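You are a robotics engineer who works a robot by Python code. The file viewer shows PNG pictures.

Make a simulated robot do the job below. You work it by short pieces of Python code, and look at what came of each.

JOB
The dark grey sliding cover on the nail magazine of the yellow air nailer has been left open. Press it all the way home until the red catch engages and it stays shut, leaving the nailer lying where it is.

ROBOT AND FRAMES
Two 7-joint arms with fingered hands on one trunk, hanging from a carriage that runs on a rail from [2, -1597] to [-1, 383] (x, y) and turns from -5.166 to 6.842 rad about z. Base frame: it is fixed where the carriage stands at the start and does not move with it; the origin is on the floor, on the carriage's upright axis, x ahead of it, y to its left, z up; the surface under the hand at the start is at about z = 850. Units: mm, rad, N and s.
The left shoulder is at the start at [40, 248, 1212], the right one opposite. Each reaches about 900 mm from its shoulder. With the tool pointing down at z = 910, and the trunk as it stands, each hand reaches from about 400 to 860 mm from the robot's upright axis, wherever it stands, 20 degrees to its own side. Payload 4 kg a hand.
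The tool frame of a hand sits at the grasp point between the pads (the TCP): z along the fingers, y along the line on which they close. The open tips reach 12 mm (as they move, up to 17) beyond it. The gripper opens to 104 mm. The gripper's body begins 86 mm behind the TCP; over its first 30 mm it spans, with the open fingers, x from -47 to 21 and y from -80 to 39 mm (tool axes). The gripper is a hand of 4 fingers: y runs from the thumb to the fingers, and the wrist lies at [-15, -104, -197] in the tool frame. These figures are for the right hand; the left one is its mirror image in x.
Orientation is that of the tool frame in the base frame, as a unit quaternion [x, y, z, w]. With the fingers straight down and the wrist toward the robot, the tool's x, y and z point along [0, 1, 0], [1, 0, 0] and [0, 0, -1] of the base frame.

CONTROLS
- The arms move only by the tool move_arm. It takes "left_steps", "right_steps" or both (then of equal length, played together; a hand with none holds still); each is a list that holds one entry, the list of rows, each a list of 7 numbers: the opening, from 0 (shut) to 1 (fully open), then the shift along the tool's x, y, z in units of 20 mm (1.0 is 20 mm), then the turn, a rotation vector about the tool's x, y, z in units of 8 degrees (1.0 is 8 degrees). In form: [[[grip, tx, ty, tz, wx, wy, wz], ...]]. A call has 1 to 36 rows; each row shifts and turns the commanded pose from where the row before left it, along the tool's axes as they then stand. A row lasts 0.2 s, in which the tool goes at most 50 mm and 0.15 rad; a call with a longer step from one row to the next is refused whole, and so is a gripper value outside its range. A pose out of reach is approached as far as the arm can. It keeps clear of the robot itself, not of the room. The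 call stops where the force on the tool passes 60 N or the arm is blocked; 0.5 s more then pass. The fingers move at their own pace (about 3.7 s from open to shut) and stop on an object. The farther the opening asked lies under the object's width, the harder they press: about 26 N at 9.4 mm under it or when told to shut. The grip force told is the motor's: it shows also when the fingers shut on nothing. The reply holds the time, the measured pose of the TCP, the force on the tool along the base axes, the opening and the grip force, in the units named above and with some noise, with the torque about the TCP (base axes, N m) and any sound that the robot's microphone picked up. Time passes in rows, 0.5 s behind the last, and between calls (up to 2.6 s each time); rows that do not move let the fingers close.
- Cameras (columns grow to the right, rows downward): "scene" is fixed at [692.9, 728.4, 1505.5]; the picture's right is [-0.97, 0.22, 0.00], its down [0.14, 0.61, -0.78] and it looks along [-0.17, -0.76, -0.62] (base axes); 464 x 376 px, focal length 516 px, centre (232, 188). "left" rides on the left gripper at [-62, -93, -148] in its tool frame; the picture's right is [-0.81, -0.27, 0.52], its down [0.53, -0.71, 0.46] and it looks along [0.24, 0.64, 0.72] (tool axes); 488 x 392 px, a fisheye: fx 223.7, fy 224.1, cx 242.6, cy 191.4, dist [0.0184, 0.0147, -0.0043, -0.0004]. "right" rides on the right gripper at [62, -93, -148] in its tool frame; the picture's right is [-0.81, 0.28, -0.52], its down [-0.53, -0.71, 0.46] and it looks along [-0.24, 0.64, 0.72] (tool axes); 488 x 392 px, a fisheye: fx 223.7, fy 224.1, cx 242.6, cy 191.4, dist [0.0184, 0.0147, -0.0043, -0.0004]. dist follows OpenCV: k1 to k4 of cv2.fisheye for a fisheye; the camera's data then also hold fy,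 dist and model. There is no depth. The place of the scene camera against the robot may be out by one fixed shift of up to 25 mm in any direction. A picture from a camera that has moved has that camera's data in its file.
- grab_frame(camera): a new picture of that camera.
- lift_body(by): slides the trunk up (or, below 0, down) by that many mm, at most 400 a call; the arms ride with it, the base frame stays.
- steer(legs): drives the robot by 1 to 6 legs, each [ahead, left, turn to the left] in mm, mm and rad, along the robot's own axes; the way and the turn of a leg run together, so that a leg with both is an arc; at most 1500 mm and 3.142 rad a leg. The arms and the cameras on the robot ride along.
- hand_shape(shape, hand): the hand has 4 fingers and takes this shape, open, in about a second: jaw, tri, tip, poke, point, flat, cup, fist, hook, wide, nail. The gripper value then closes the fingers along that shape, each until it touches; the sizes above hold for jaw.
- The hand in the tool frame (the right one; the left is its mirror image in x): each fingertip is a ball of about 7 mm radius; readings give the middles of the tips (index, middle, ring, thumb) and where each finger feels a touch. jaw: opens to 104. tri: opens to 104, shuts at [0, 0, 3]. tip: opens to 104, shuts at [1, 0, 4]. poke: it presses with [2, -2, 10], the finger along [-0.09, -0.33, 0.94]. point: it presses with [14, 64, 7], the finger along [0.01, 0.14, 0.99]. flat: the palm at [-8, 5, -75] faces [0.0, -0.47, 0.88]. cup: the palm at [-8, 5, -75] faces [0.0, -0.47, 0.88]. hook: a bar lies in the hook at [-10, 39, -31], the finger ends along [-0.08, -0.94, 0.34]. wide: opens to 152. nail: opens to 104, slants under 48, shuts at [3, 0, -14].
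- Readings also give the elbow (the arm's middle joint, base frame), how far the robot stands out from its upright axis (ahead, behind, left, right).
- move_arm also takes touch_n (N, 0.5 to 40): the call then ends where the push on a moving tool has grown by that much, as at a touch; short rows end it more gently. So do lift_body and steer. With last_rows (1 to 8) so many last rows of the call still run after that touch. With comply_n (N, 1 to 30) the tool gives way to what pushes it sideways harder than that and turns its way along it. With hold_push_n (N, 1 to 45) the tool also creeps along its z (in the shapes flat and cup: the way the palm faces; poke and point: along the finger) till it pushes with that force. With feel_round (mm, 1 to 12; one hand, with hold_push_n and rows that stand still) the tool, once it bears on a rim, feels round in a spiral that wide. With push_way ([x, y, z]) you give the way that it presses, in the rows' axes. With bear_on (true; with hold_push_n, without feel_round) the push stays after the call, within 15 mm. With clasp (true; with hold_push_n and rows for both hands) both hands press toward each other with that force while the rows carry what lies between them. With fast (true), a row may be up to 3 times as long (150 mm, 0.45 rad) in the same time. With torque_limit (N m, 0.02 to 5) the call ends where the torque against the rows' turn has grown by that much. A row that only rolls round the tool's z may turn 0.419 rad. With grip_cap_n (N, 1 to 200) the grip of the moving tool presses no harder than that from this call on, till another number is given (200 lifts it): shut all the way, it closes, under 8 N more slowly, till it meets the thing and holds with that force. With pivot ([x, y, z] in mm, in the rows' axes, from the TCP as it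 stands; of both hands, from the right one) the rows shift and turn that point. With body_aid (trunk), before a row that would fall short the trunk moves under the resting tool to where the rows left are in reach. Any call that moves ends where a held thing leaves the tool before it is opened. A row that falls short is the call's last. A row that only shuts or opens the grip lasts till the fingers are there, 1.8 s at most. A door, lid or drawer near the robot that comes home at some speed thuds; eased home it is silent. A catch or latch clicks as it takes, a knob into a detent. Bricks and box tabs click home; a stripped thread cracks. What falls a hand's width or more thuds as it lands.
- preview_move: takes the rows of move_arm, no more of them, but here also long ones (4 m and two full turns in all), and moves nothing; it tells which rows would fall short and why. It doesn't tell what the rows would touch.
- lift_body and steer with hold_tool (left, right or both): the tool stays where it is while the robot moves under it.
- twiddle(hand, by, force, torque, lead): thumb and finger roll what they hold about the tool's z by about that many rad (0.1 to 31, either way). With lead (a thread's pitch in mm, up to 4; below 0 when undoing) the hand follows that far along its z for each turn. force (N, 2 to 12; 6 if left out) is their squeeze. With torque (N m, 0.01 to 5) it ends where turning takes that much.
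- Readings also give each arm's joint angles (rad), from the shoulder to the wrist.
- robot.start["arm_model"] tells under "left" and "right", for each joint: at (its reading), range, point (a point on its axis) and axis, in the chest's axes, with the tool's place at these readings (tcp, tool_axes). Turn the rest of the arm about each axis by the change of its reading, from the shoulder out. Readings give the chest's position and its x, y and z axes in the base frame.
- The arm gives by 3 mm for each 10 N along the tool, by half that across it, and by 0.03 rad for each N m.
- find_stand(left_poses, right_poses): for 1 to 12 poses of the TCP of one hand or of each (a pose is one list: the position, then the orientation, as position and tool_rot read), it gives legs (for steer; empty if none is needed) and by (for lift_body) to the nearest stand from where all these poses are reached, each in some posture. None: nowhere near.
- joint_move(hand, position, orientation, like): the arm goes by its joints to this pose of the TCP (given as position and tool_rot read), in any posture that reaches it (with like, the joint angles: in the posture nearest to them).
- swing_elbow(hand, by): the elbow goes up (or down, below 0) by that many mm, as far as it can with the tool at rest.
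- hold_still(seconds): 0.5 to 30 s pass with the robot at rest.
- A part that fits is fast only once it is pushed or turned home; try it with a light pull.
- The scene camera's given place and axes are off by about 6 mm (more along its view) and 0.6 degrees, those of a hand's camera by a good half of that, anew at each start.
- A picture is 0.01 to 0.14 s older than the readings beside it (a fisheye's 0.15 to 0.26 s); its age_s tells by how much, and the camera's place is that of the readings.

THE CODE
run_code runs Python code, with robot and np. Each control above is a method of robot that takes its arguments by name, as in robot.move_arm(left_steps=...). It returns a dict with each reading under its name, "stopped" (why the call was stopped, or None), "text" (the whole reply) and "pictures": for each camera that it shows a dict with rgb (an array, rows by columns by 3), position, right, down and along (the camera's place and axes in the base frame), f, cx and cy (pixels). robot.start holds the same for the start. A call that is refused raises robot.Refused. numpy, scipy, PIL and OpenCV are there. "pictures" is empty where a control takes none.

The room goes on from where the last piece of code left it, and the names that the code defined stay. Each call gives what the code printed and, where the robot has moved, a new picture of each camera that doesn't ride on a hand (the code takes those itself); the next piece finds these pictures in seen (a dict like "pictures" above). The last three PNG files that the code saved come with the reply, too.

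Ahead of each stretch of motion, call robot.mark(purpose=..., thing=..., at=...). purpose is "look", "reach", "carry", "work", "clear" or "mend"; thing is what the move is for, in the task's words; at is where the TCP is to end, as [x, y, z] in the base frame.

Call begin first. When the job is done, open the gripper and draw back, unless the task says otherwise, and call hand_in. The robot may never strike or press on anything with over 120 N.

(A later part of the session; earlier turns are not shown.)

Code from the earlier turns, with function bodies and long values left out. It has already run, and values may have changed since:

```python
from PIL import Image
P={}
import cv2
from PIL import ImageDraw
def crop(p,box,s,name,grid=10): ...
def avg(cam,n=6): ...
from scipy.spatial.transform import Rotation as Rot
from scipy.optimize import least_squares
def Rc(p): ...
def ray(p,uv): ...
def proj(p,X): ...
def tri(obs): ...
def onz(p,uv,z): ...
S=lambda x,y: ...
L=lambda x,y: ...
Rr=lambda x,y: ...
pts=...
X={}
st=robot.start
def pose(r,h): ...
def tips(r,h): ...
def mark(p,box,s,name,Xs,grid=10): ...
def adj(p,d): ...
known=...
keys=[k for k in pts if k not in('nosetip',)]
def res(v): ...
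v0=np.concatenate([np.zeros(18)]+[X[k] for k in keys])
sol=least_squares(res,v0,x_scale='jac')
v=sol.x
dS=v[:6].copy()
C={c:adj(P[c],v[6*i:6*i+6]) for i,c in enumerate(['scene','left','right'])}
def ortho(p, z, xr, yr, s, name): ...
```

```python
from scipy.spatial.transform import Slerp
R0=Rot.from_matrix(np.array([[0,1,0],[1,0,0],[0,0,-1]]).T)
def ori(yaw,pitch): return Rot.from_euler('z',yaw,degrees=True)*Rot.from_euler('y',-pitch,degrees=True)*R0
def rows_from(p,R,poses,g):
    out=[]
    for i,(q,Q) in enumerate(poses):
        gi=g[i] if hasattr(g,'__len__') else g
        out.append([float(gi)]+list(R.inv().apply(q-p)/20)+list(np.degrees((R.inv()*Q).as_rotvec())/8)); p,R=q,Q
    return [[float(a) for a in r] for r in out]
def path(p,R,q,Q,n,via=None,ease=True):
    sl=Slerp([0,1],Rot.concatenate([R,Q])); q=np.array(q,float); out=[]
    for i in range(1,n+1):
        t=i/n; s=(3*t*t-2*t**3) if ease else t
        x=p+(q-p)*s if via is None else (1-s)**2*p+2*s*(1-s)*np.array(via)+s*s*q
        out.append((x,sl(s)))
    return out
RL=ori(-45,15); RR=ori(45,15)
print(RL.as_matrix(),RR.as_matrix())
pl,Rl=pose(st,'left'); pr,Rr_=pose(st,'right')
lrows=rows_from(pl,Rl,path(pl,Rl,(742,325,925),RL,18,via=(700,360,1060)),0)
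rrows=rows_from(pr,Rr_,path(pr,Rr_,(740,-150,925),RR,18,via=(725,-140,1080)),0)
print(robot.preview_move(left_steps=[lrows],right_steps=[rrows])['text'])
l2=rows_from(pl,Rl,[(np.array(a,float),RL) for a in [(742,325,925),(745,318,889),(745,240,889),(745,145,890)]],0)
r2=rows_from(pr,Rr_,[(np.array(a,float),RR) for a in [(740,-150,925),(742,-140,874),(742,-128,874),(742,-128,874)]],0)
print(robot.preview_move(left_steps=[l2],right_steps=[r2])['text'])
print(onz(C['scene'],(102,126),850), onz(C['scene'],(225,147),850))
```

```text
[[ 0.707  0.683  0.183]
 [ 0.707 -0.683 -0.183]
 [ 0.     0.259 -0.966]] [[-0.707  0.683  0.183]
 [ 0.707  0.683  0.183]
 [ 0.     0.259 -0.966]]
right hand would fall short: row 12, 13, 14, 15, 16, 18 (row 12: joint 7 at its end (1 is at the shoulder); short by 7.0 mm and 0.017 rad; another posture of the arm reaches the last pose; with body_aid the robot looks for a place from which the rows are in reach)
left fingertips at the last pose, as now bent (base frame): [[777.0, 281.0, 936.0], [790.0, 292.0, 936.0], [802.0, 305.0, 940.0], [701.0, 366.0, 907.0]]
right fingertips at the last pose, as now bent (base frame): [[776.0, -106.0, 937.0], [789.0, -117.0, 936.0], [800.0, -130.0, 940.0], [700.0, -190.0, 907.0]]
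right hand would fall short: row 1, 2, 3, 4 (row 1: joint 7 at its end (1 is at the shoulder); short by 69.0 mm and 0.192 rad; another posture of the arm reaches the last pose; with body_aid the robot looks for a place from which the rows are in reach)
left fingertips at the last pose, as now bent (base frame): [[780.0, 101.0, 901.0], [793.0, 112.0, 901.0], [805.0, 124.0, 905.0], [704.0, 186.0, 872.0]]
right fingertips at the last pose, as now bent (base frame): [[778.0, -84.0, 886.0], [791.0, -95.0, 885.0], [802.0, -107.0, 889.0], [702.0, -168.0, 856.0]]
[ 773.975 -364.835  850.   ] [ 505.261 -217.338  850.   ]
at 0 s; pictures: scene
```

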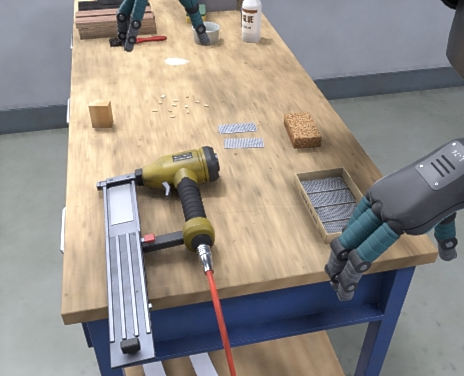

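```python
AM=st['arm_model']; chest=np.array(st['chest position'])
def fk(h,q,chest=chest):
    m=AM[h]; R=Rot.identity(); t=np.zeros(3); P_=[]
    for i in range(7):
        a=np.array(m['axis'][i]); p=np.array(m['point'][i]); P_.append(R.apply(p)+t+chest)
        Ri=Rot.from_rotvec(a*(q[i]-m['at'][i])); ti=p-Ri.apply(p)
        t=R.apply(ti)+t; R=R*Ri
    return R.apply(m['tcp'])+t+chest, R*Rot.from_matrix(np.array(m['tool_axes']).T),P_
def ik(h,p,R,q0):
    def f(q):
        x,Q,_=fk(h,q); return np.concatenate([x-p,300*(Q*R.inv()).as_rotvec(),2*(q-q0)])
    s=least_squares(f,q0); return s.x,np.abs(s.fun[:6]).max()
for yaw,pit in [(0,10),(0,0),(15,10),(20,15),(25,15),(30,15),(30,5),(30,25),(35,15),(45,15)]:
    Q=ori(yaw,pit)
    q,e=ik('right',np.array([742,-128,874.]),Q,np.array(AM['right']['at']))
    rr=rows_from(pr,Rr_,path(pr,Rr_,(740,-150,925),Q,18,via=(725,-140,1080))+[(np.array(a,float),Q) for a in [(742,-145,900),(742,-140,874),(742,-128,874)]],0)
    print(yaw,pit,q,round(e,2),fk('right',q)[2][3],robot.preview_move(right_steps=[rr])['text'].split('\n')[0])
print(ik('left',np.array([745,318,889.]),RL,np.array(AM['left']['at'])))
```

```text
0 10 [ 1.231  0.437 -1.468  1.179 -2.54   0.882 -2.085] 0.01 [ 331.098 -356.573 1113.097] every row is in reach
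0 0 [ 1.268  0.351 -1.431  1.006 -2.29   0.959 -2.317] 0.02 [ 342.747 -330.071 1122.613] every row is in reach
15 10 [ 1.218  0.485 -1.437  1.16  -2.319  0.698 -2.475] 0.01 [ 324.841 -371.298 1112.326] every row is in reach
20 15 [ 1.194  0.533 -1.442  1.202 -2.336  0.567 -2.518] 0.01 [ 316.442 -385.639 1107.765] every row is in reach
25 15 [ 1.192  0.536 -1.43   1.171 -2.17   0.518 -2.736] 0.03 [ 315.891 -386.711 1107.739] every row is in reach
30 15 [ 1.158  0.529 -1.357  1.131 -1.996  0.516 -3.011] 0.04 [ 313.836 -384.761 1100.062] every row is in reach
30 5 [ 1.18   0.423 -1.274  0.991 -1.944  0.749 -3.131] 0.03 [ 328.809 -353.566 1103.62 ] right hand would fall short: row 16, 17, 19 (row 16: joint 7 at its end (1 is at the shoulder); short by 4.0 mm and 0.0 rad; another posture of the arm reaches the last pose; with body_aid the robot looks for a place from which the rows are in reach)
30 25 [ 1.211  0.602 -1.558  1.21  -2.235  0.232 -2.65 ] 0.04 [ 307.378 -405.537 1112.617] every row is in reach
35 15 [ 1.097  0.504 -1.223  1.082 -1.859  0.566 -3.297] 0.05 [ 310.806 -378.291 1085.898] right hand would fall short: row 15, 16, 17 (row 15: joint 7 at its end (1 is at the shoulder); short by 5.0 mm and 0.017 rad; another posture of the arm reaches the last pose; with body_aid the robot looks for a place from which the rows are in reach)
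45 15 [ 1.017  0.418 -0.971  0.951 -1.701  0.729 -3.759] 0.05 [ 310.882 -355.472 1066.027] right hand would fall short: row 12, 13, 14, 15, 16, 18 (row 12: joint 7 at its end (1 is at the shoulder); short by 7.0 mm and 0.017 rad; another posture of the arm reaches the last pose; with body_aid the robot looks for a place from which the rows are in reach)
(array([ 0.932,  0.377, -0.174,  0.712,  1.148, -1.153, -1.107]), np.float64(0.10666186800187916))
at 0 s; pictures: scene
```

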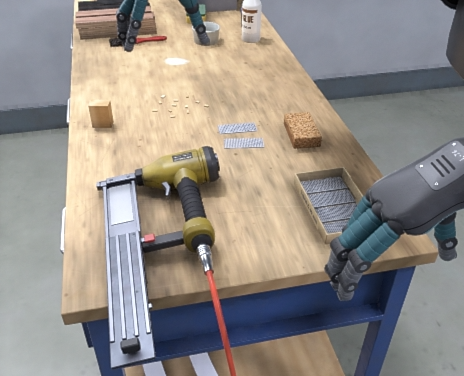

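```python
RR=ori(25,15)
lrows=rows_from(pl,Rl,path(pl,Rl,(742,325,922),RL,19,via=(700,360,1060)),0)
rrows=rows_from(pr,Rr_,path(pr,Rr_,(740,-146,918),RR,19,via=(725,-140,1080)),0)
robot.mark(purpose='reach',thing='sliding cover of the nail magazine (left hand) and air nailer to steady it (right hand)',at=[742,325,922])
r=robot.move_arm(left_steps=[lrows],right_steps=[rrows]); print(r['text'])
P1={c:avg(c) for c in ['scene','left','right']}
P1['scene']=adj(P1['scene'],dS)
crop(P1['left'],(100,100,420,392),4,'left.png',20)
crop(P1['right'],(60,100,380,392),4,'right.png',20)
mark(P1['scene'],(60,90,260,376),4,'s.png',list(tips(r,'left'))+list(tips(r,'right')),20)
```

```text
clock: 4.3
left_position: [740.7, 325.8, 921.8]
left_tool_rot: [0.916, 0.379, 0.05, 0.119]
left_ft_force: [0.3, -0.1, 0.2]
left_wrist_torque: [0.01, -0.01, 0.01]
left_finger_gap: 0.1
left_gripper_force: 2.9
left_shape: jaw
left_fingertips: [[-8.0, 3.8, 4.8], [11.6, 1.3, 2.8], [26.9, 4.0, 0.3], [1.0, -1.8, 2.3]]
left_joint angles: [0.962, 0.476, -0.342, 0.785, 1.299, -1.15, -1.021]
left_elbow: [299.5, 388.4, 1067.9]
right_position: [739.0, -145.6, 917.4]
right_tool_rot: [0.532, 0.837, 0.109, 0.069]
right_ft_force: [0.3, -0.8, 0.3]
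right_wrist_torque: [0.0, -0.03, 0.04]
right_finger_gap: 0.1
right_gripper_force: 2.8
right_shape: jaw
right_fingertips: [[5.9, 3.8, 4.8], [-10.7, 2.6, 2.4], [-26.8, 3.8, -0.7], [0.3, -5.4, 2.9]]
right_joint angles: [1.213, 0.597, -1.354, 1.251, -2.124, 0.609, -2.796]
right_elbow: [310.1, -405.1, 1120.3]
left joints allow a turn about the tool's z of: [0.175, -2.443]
right joints allow a turn about the tool's z of: [1.92, 0.0]
trunk travel left (down, up): [-334.0, 429.0]
robot x, y, heading: [-0.6, 1.9, -0.001]
stands out: [790.0, 94.0, 507.0, 482.0]
chest position: [0.7, 1.1, 1212.5]
chest axes: [[1.0, 0.0, 0.0], [0.0, 1.0, -0.0001], [0.0, 0.0001, 1.0]]
at 4 s; pictures: scene, left.png, right.png, s.png
```

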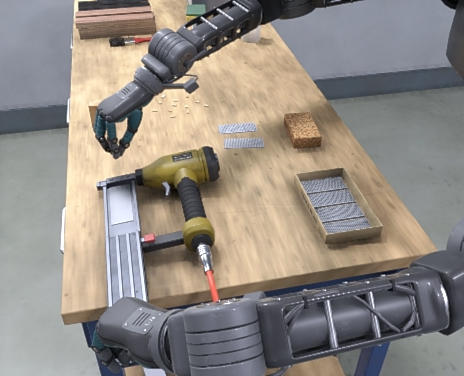

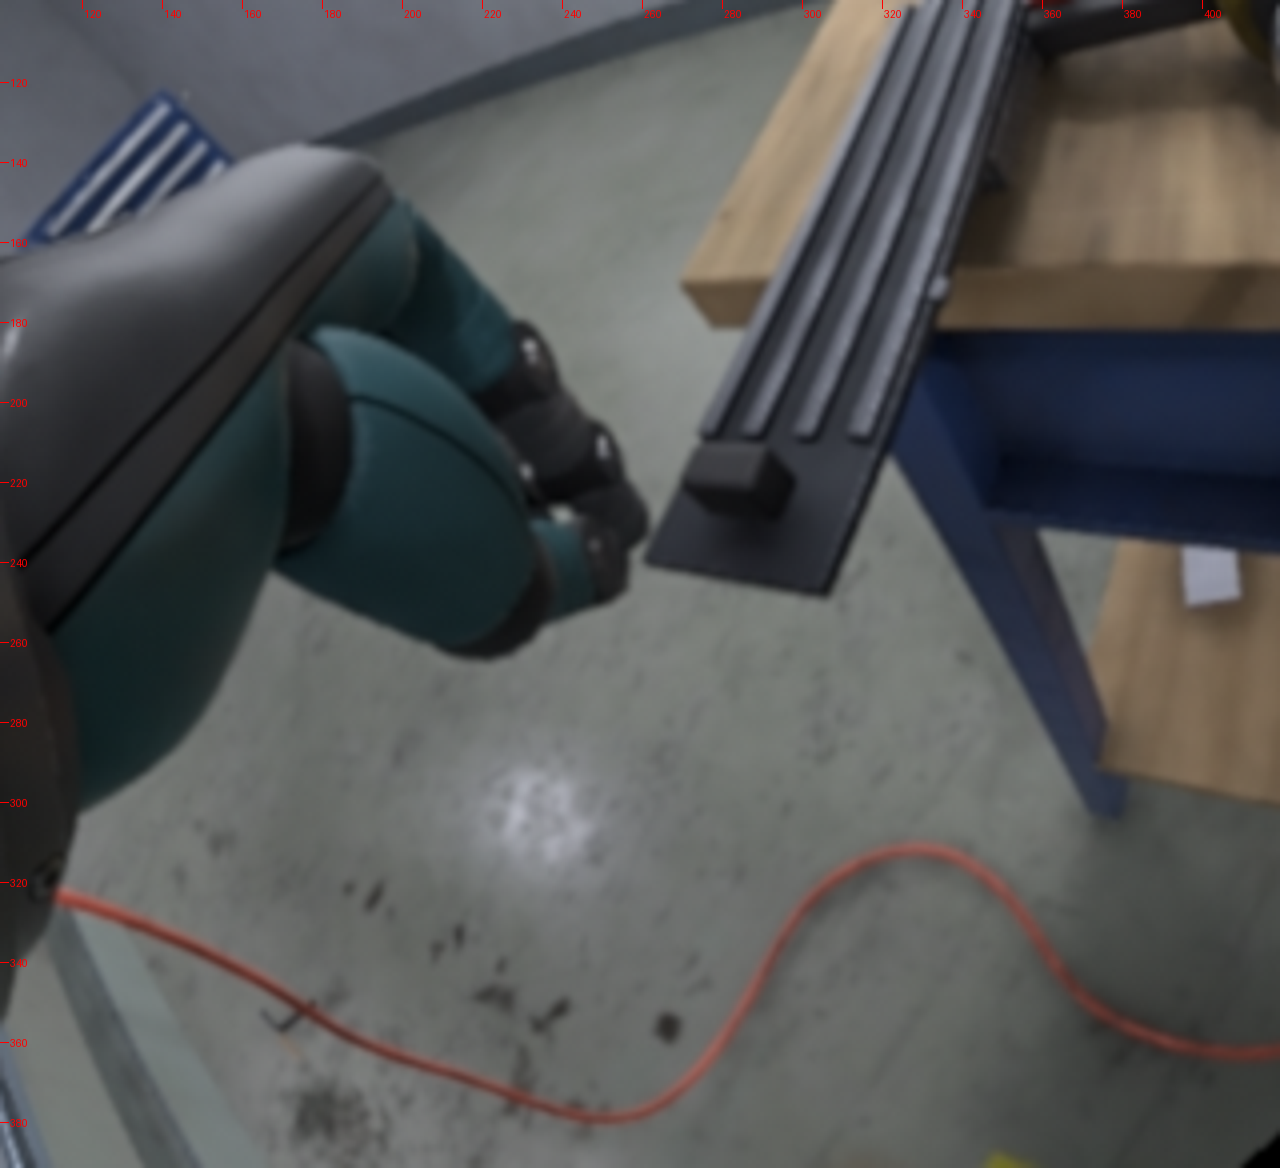

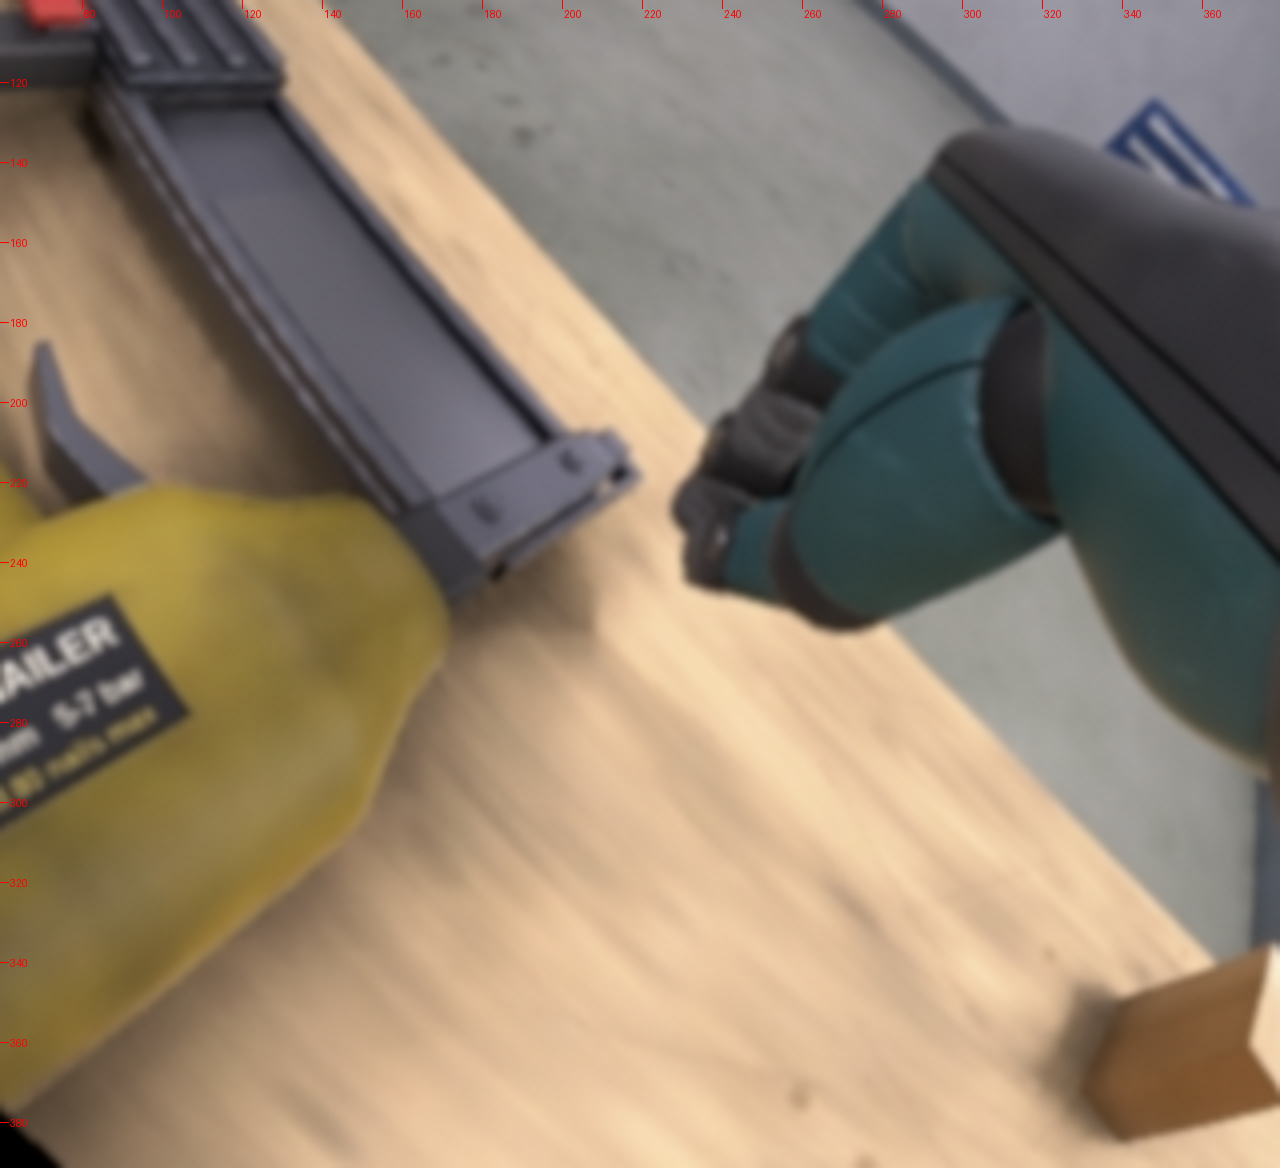

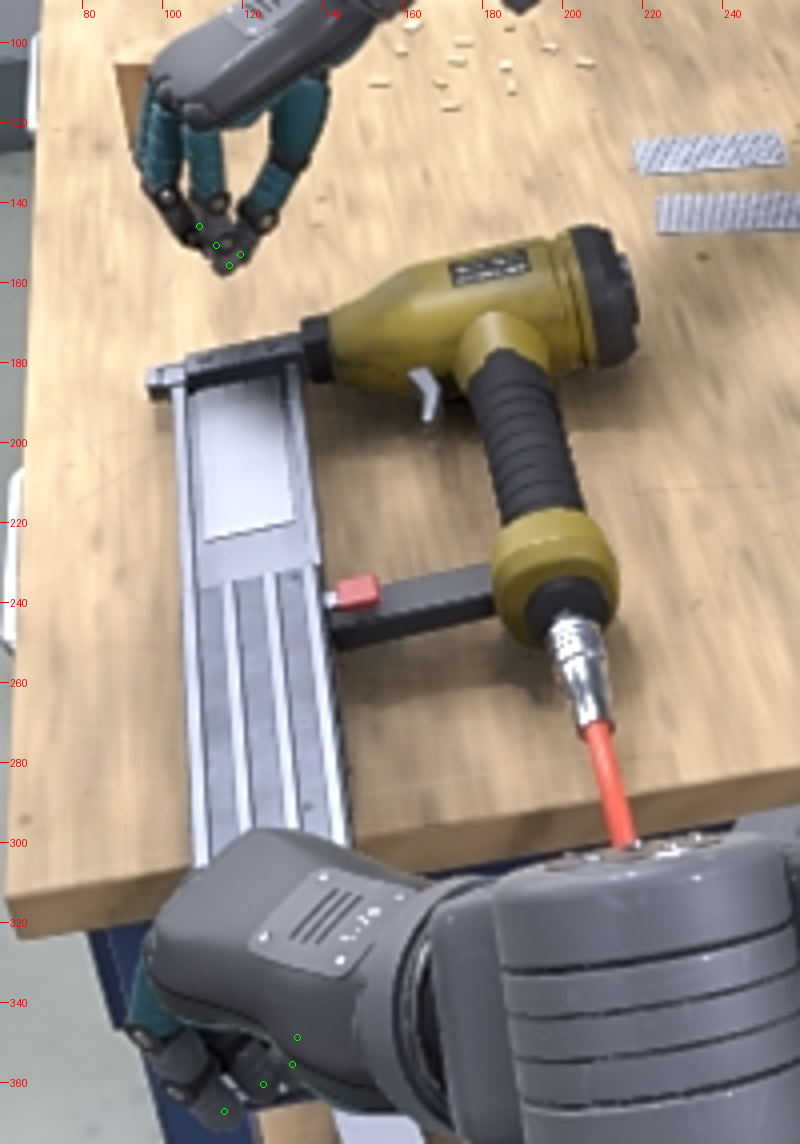

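```python
crop(P1['left'],(235,130,365,260),9,'left.png',10)
crop(P1['right'],(140,190,250,280),11,'right.png',10)
crop(P['scene'],(90,160,160,200),16,'s.png',10)
```

```text
at 4 s; pictures: left.png, right.png, s.png
```

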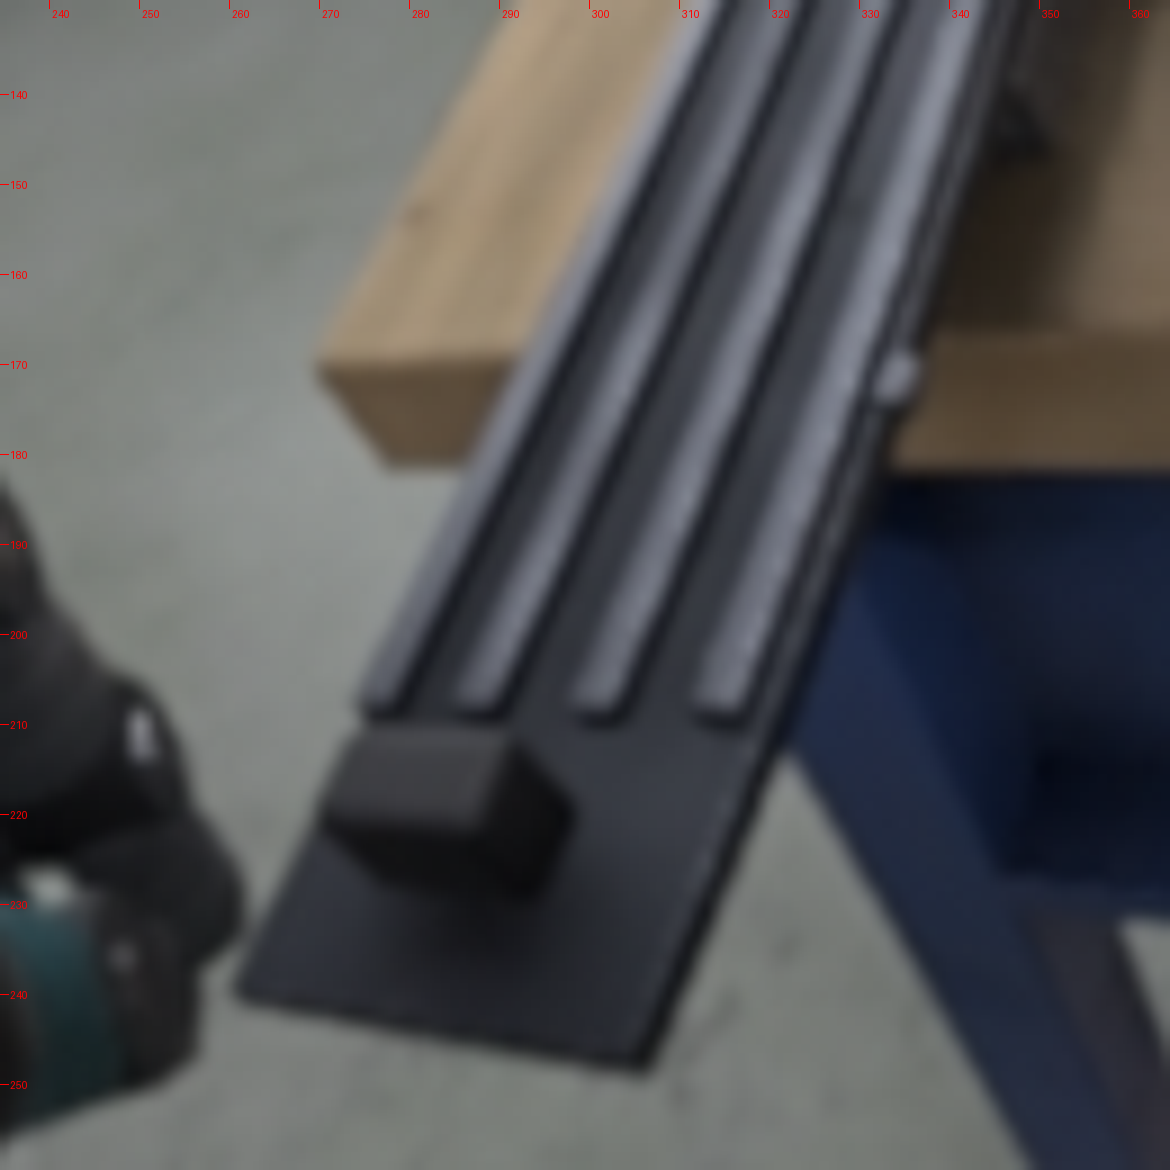

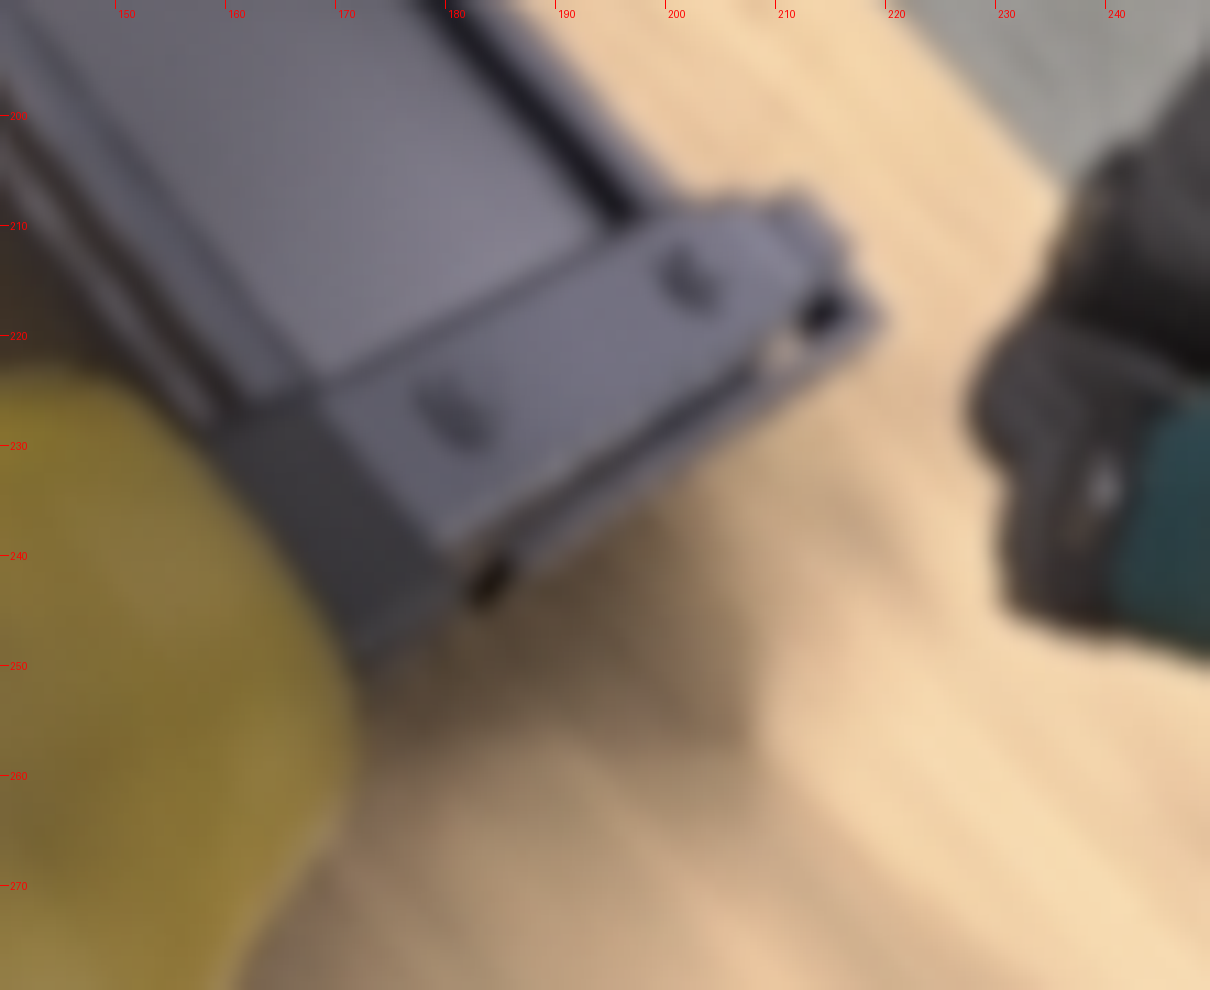

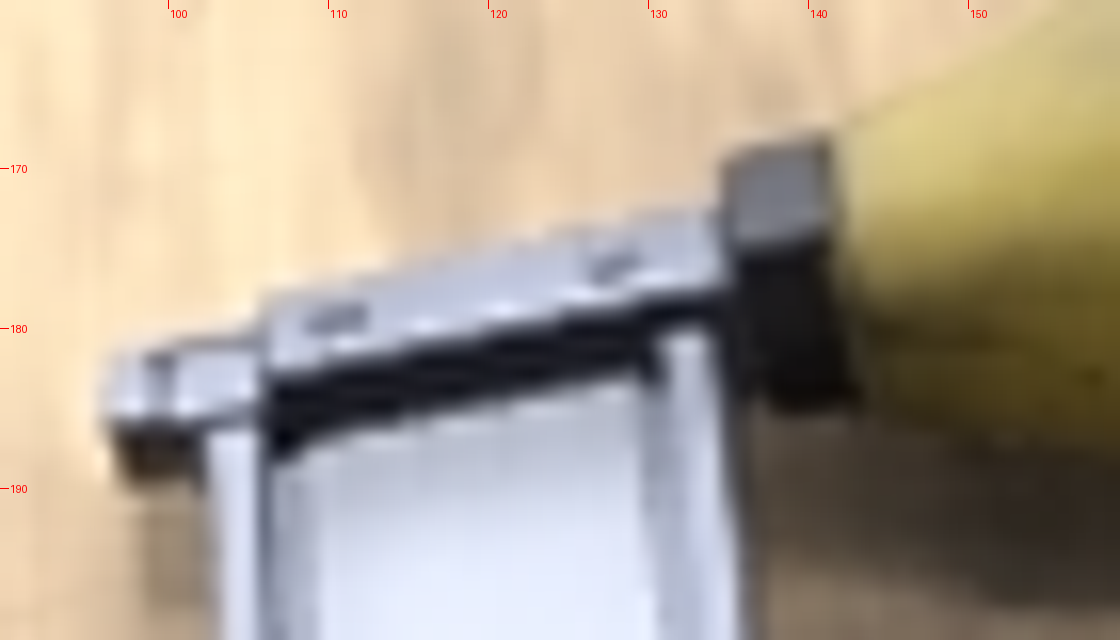

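```python
r1=r
L1=lambda x,y:(235+x/9-.5,130+y/9-.5)
R1=lambda x,y:(140+x/11-.5,190+y/11-.5)
R1b=lambda x,y:(60+x/4-.5,100+y/4-.5)
S1=lambda x,y:(90+x/16-.5,160+y/16-.5)
obs={k:dict(zip(['s','l0','r0'],pts[k])) for k in keys}
obs['knobtop']['l1']=L1(420,778); obs['endNear']['l1']=L1(640,1062); obs['endFar']['l1']=L1(233,990); obs['corner']['l1']=L1(314,366)
obs['lug']={'s':S(451,877),'l1':L1(897,374)}
obs['screw1']={'s':S1(336,315),'r1':R1(690,277)}
obs['screw2']={'s':S1(612,260),'r1':R1(457,412)}
obs['trig']['r1']=R1b(42,345)
obs['noseBackRoot']={'s':S1(718,203),'r1':R1(440,553)}
obs['noseFrontRoot']={'s':S1(724,286),'r1':R1(315,397)}
def adjh(p,d,R): return adj(p,np.concatenate([R.apply(d[:3]),R.apply(d[3:])]))
def cams(v):
    return {'s':adj(P['scene'],v[:6]),'l0':adjh(P['left'],v[6:12],pose(st,'left')[1]),'l1':adjh(P1['left'],v[6:12],pose(r1,'left')[1]),
     'r0':adjh(P['right'],v[12:18],pose(st,'right')[1]),'r1':adjh(P1['right'],v[12:18],pose(r1,'right')[1])}
ks=list(obs)
def res(v):
    cs=cams(v)
    r=[v[0:3]/13,v[3:6]/0.007,v[6:9]/2,v[9:12]/0.004,v[12:15]/2,v[15:18]/0.004]
    for x,uv in known: r.append((proj(cs['s'],x)-uv)/1.0)
    r.append((proj(cs['r0'],tips(st,'right')[0])-(251.3,180.6))/1.0)
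    r.append((proj(cs['r0'],tips(st,'right')[1])-(264.6,190))/1.0)
    for j,k in enumerate(ks):
        x=v[18+3*j:21+3*j]
        for c,uv in obs[k].items(): r.append((proj(cs[c],x)-uv)/0.6)
    return np.concatenate(r)
c0=cams(np.zeros(18))
v0=np.concatenate([np.zeros(18)]+[tri([(c0[c],uv) for c,uv in obs[k].items()])[0] for k in ks])
sol=least_squares(res,v0,x_scale='jac',loss='soft_l1'); v=sol.x; V=v.copy()
print(v[:18].reshape(3,6),sol.cost)
for j,k in enumerate(ks): X[k]=v[18+3*j:21+3*j]; print(k,X[k].round(1))
cs=cams(v)
zt=X['knobtop'][2]; zp=(X['endNear'][2]+X['endFar'][2])/2
for a in [(322,822),(480,832),(515,728),(362,728)]: print('top',onz(cs['l1'],L1(*a),zt))
for a in [(380,885),(540,900),(577,812)]: print('base',onz(cs['l1'],L1(*a),zp))
for a in [(530,580),(880,325)]: print('rod',onz(cs['r1'],R1(*a),877))
print(tips(r1,'left')-r1['left_position']); print(tips(r1,'right')-r1['right_position'])
print(proj(cs['l1'],tips(r1,'left')[0]),proj(cs['r1'],tips(r1,'right')[0]))
```

```text
[[10.486  1.745 -4.997 -0.002  0.012  0.01 ]
 [ 2.979  3.65  -1.753  0.001 -0.002  0.007]
 [-0.183 -1.042 -0.525  0.    -0.002 -0.001]] 21.042707766201012
knobtop [743.7 285.3 890.6]
red [698.5  82.8 891.8]
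endNear [712.3 306.7 877. ]
endFar [772.4 306.8 871.9]
frontFar [772.1  53.7 877.3]
frontNear [714.2  55.2 883.3]
label [ 613.7 -105.9  916.2]
corner [846.9 181.2 848.6]
trig [654.8 -32.5 885.4]
hose [611.4 174.4 885.2]
nailsNear [722.8  11.8 873. ]
lug [710.4 219.1 881.6]
screw1 [ 756.8 -107.2  880.6]
screw2 [ 722.8 -107.4  883.9]
noseBackRoot [ 710.8 -116.4  885.5]
noseFrontRoot [ 711.7 -100.6  884.5]
top [753.791 292.35  890.578]
top [732.871 290.82  890.578]
top [734.587 277.736 890.578]
top [754.917 279.709 890.578]
base [756.054 290.977 874.439]
base [734.002 289.571 874.439]
base [734.341 277.989 874.439]
rod [ 722.678 -120.858  877.   ]
rod [ 775.789 -120.368  877.   ]
[[-2.192 -9.118 -3.678]
 [ 9.604  6.803 -2.358]
 [21.819 16.219  0.772]
 [-0.103  1.524 -2.683]]
[[  1.932   7.424  -3.665]
 [  7.374  -8.359  -1.66 ]
 [ 14.543 -22.782   1.636]
 [ -4.183  -1.628  -4.185]]
[255.392 229.196] [233.259 226.934]
at 4 s; pictures: none, as the robot has not moved
```

```python
def short(r):
    print('t',r['clock'],'stopped',r['stopped'])
    for l in r['text'].split('\n'):
        if not any(l.startswith(a) for a in ['clock','trunk','robot x','stands','chest','left joints','right joints','left_shape','right_shape','left_elbow','right_elbow']): print(l)
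pl,Rl=pose(r,'left'); pr,Rr_=pose(r,'right')
lp=path(pl,Rl,(746,313,888.3),Rl,12,via=(746,321,890),ease=False)
rp=path(pr,Rr_,(737,-141,874),Rr_,8,via=(737,-146,890),ease=False)
rp+=path(rp[-1][0],Rr_,(737,-133,874),Rr_,4,ease=False)
robot.mark(purpose='reach',thing="air nailer's nose (right hand, as a backstop) and the sliding cover's knob (left hand)",at=[746,313,888])
r=robot.move_arm(left_steps=[rows_from(pl,Rl,lp,0)],right_steps=[rows_from(pr,Rr_,rp,0)],touch_n=3); short(r)
def look(r,n=4):
    Q={c:avg(c,n) for c in ['scene','left','right']}
    return {'scene':adj(Q['scene'],V[:6]),'left':adjh(Q['left'],V[6:12],pose(r,'left')[1]),'right':adjh(Q['right'],V[12:18],pose(r,'right')[1])}
P2=look(r); r2_=r
crop(P2['left'],(200,130,360,290),7,'left.png',10)
crop(P2['right'],(140,150,300,300),7,'right.png',10)
crop(P2['scene'],(70,120,200,240),8,'s.png',10)
```

```text
t 7.3 stopped None
left_position: [745.2, 312.9, 887.5]
left_tool_rot: [0.916, 0.379, 0.05, 0.119]
left_ft_force: [0.1, 0.4, -0.1]
left_wrist_torque: [0.04, 0.02, -0.01]
left_finger_gap: 0.1
left_gripper_force: 2.9
left_fingertips: [[-7.9, 4.3, 3.3], [11.6, 1.3, 2.8], [26.9, 4.0, 0.3], [1.2, -5.4, 0.9]]
left_joint angles: [0.96, 0.426, -0.342, 0.693, 1.295, -1.096, -1.091]
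right_position: [738.7, -132.6, 874.1]
right_tool_rot: [0.532, 0.837, 0.11, 0.069]
right_ft_force: [0.1, -0.3, 0.5]
right_wrist_torque: [0.03, 0.01, 0.0]
right_finger_gap: 0.1
right_gripper_force: 3.3
right_fingertips: [[5.9, 3.8, 4.8], [-11.0, 2.3, 4.4], [-26.8, 3.8, -0.7], [0.3, -6.4, 3.3]]
right_joint angles: [1.159, 0.548, -1.374, 1.189, -2.185, 0.543, -2.765]
at 7 s; pictures: scene, left.png, right.png, s.png
```

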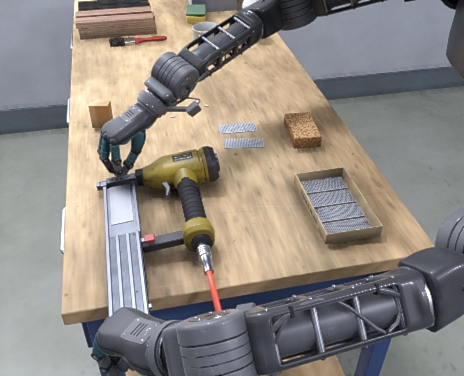

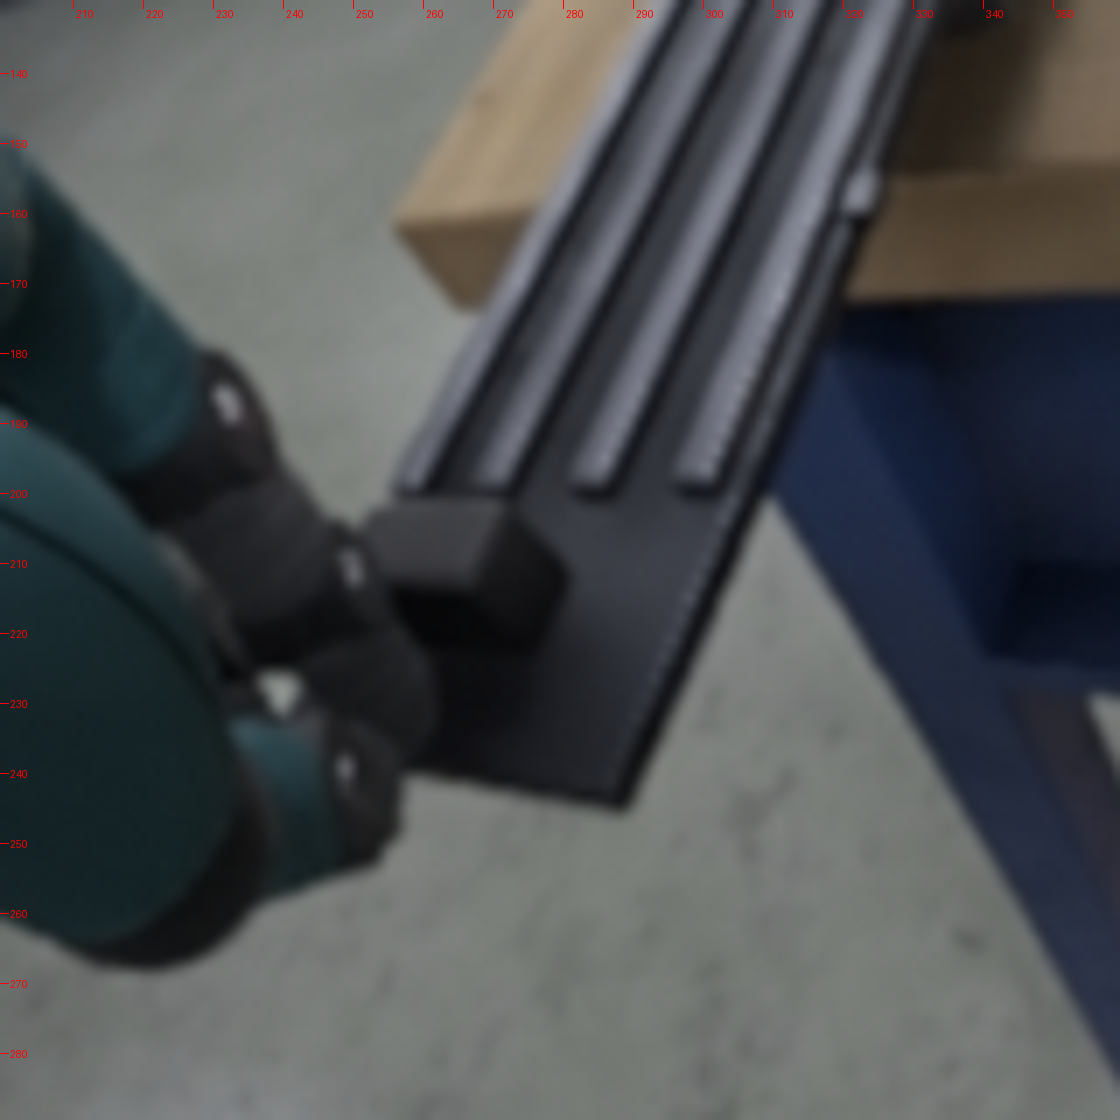

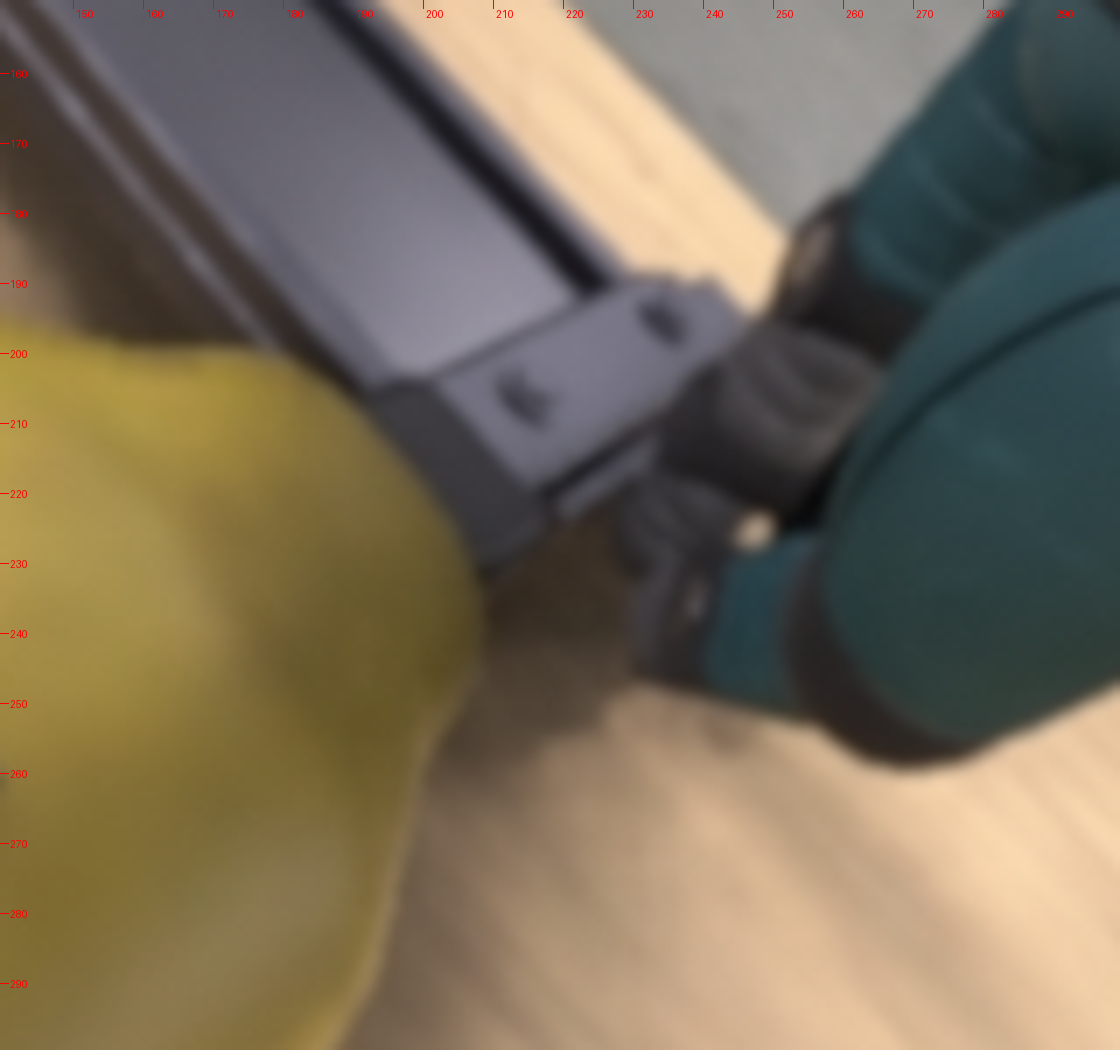

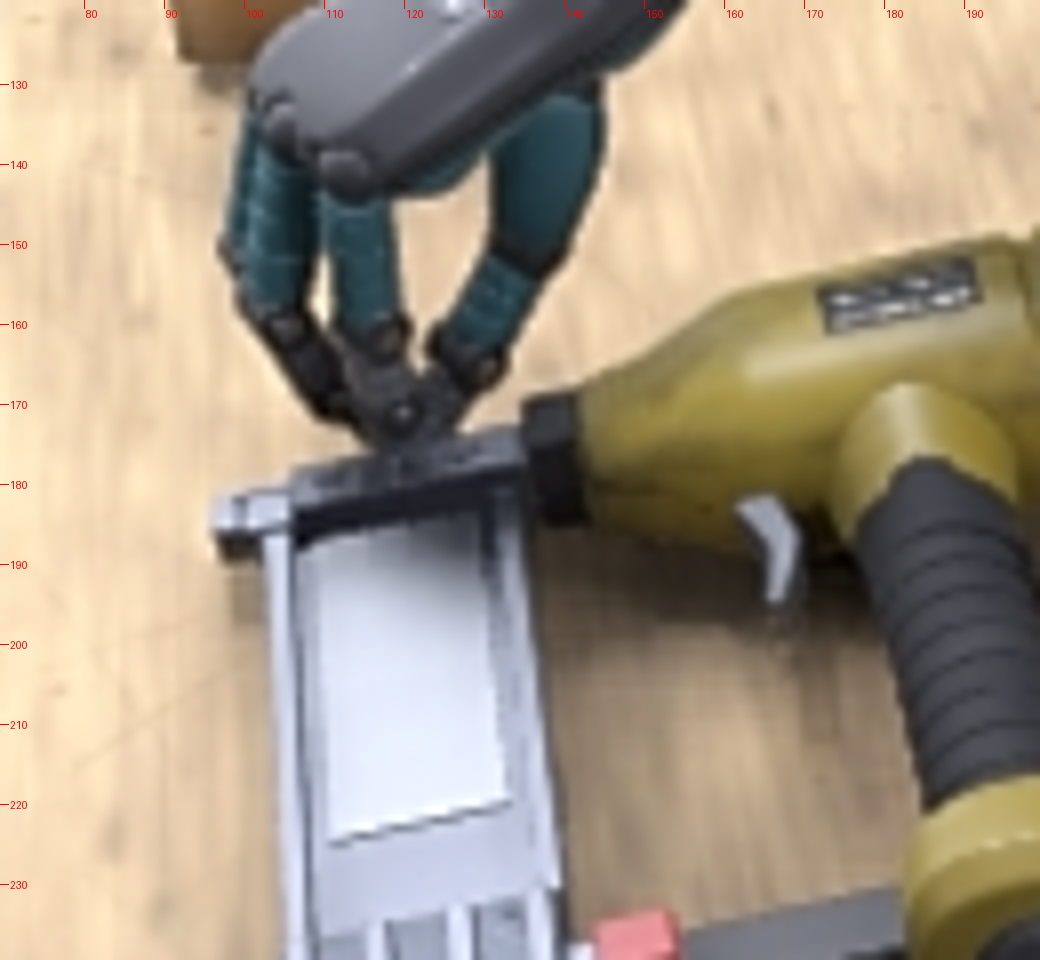

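```python
L2=lambda x,y:(200+x/7-.5,130+y/7-.5)
for nm,a,b in [('topRearNear',(480,832),(470,594)),('topFrontNear',(515,728),(510,497)),('baseRearNear',(540,900),(533,657)),('baseFrontNear',(577,812),(572,572)),('endNear',(648,1077),(627,812))]:
    print(nm,tri([(cs['l1'],L1(*a)),(P2['left'],L2(*b))]))
print(proj(P2['left'],X['knobtop']),L2(418,543), proj(P2['left'],X['endNear']),L2(618,798))
print(tips(r,'left')); print(tips(r,'right'))
```

```text
topRearNear (array([725.91 , 296.951, 898.951]), [array([-0.6,  1.6]), array([ 0.7, -1.9])])
topFrontNear (array([730.734, 282.033, 895.334]), [array([-0.6,  1.2]), array([ 0.7, -1.4])])
baseRearNear (array([724.453, 297.313, 887.123]), [array([-0.5,  1.4]), array([ 0.5, -1.7])])
baseFrontNear (array([727.005, 284.691, 884.412]), [array([-0.5,  1. ]), array([ 0.5, -1.2])])
endNear (array([705.392, 312.508, 885.304]), [array([-0.2,  1.1]), array([ 0.3, -1.4])])
[262.361 204.875] (259.2142857142857, 207.07142857142856) [289.708 241.046] (287.7857142857143, 243.5)
[[743.147 303.78  885.4  ]
 [754.804 319.703 885.142]
 [767.019 329.119 888.272]
 [742.525 317.28  885.249]]
[[ 740.635 -125.169  870.449]
 [ 746.407 -141.129  870.424]
 [ 753.244 -155.382  875.714]
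 [ 733.74  -134.587  869.264]]
at 7 s; pictures: none, as the robot has not moved
```

```python
pl,Rl=pose(r,'left')
robot.mark(purpose='work',thing='dark grey sliding cover of the nail magazine',at=[746,156,889])
r=robot.move_arm(left_steps=[rows_from(pl,Rl,path(pl,Rl,(746,156,889),Rl,32,ease=False),0)],touch_n=12); short(r)
P3=look(r); r3=r
crop(P3['left'],(200,30,440,290),4,'left.png',20)
crop(P3['right'],(60,30,320,290),4,'right.png',20)
crop(P3['scene'],(70,120,240,330),5,'s.png',10)
```

```text
t 14.2 stopped None
left_position: [748.9, 160.7, 891.2]
left_tool_rot: [0.916, 0.379, 0.05, 0.119]
left_ft_force: [-1.0, 3.5, 0.6]
left_wrist_torque: [0.06, -0.03, 0.02]
left_finger_gap: 0.1
left_gripper_force: 3.3
left_fingertips: [[-6.1, 1.6, 3.5], [11.6, 1.3, 2.8], [26.9, 4.0, 0.3], [1.4, -6.4, 2.0]]
left_joint angles: [0.89, 0.274, -0.456, 0.923, 1.094, -0.981, -0.752]
right_position: [738.8, -131.3, 874.3]
right_tool_rot: [0.532, 0.837, 0.11, 0.069]
right_ft_force: [0.5, 0.5, 0.8]
right_wrist_torque: [-0.02, 0.0, -0.03]
right_finger_gap: 0.1
right_gripper_force: 3.1
right_fingertips: [[5.9, 3.8, 4.8], [-11.0, 2.3, 4.4], [-26.8, 3.8, -0.7], [0.3, -6.4, 3.3]]
right_joint angles: [1.159, 0.548, -1.374, 1.194, -2.189, 0.543, -2.761]
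heard: click
at 14 s; pictures: scene, left.png, right.png, s.png
```

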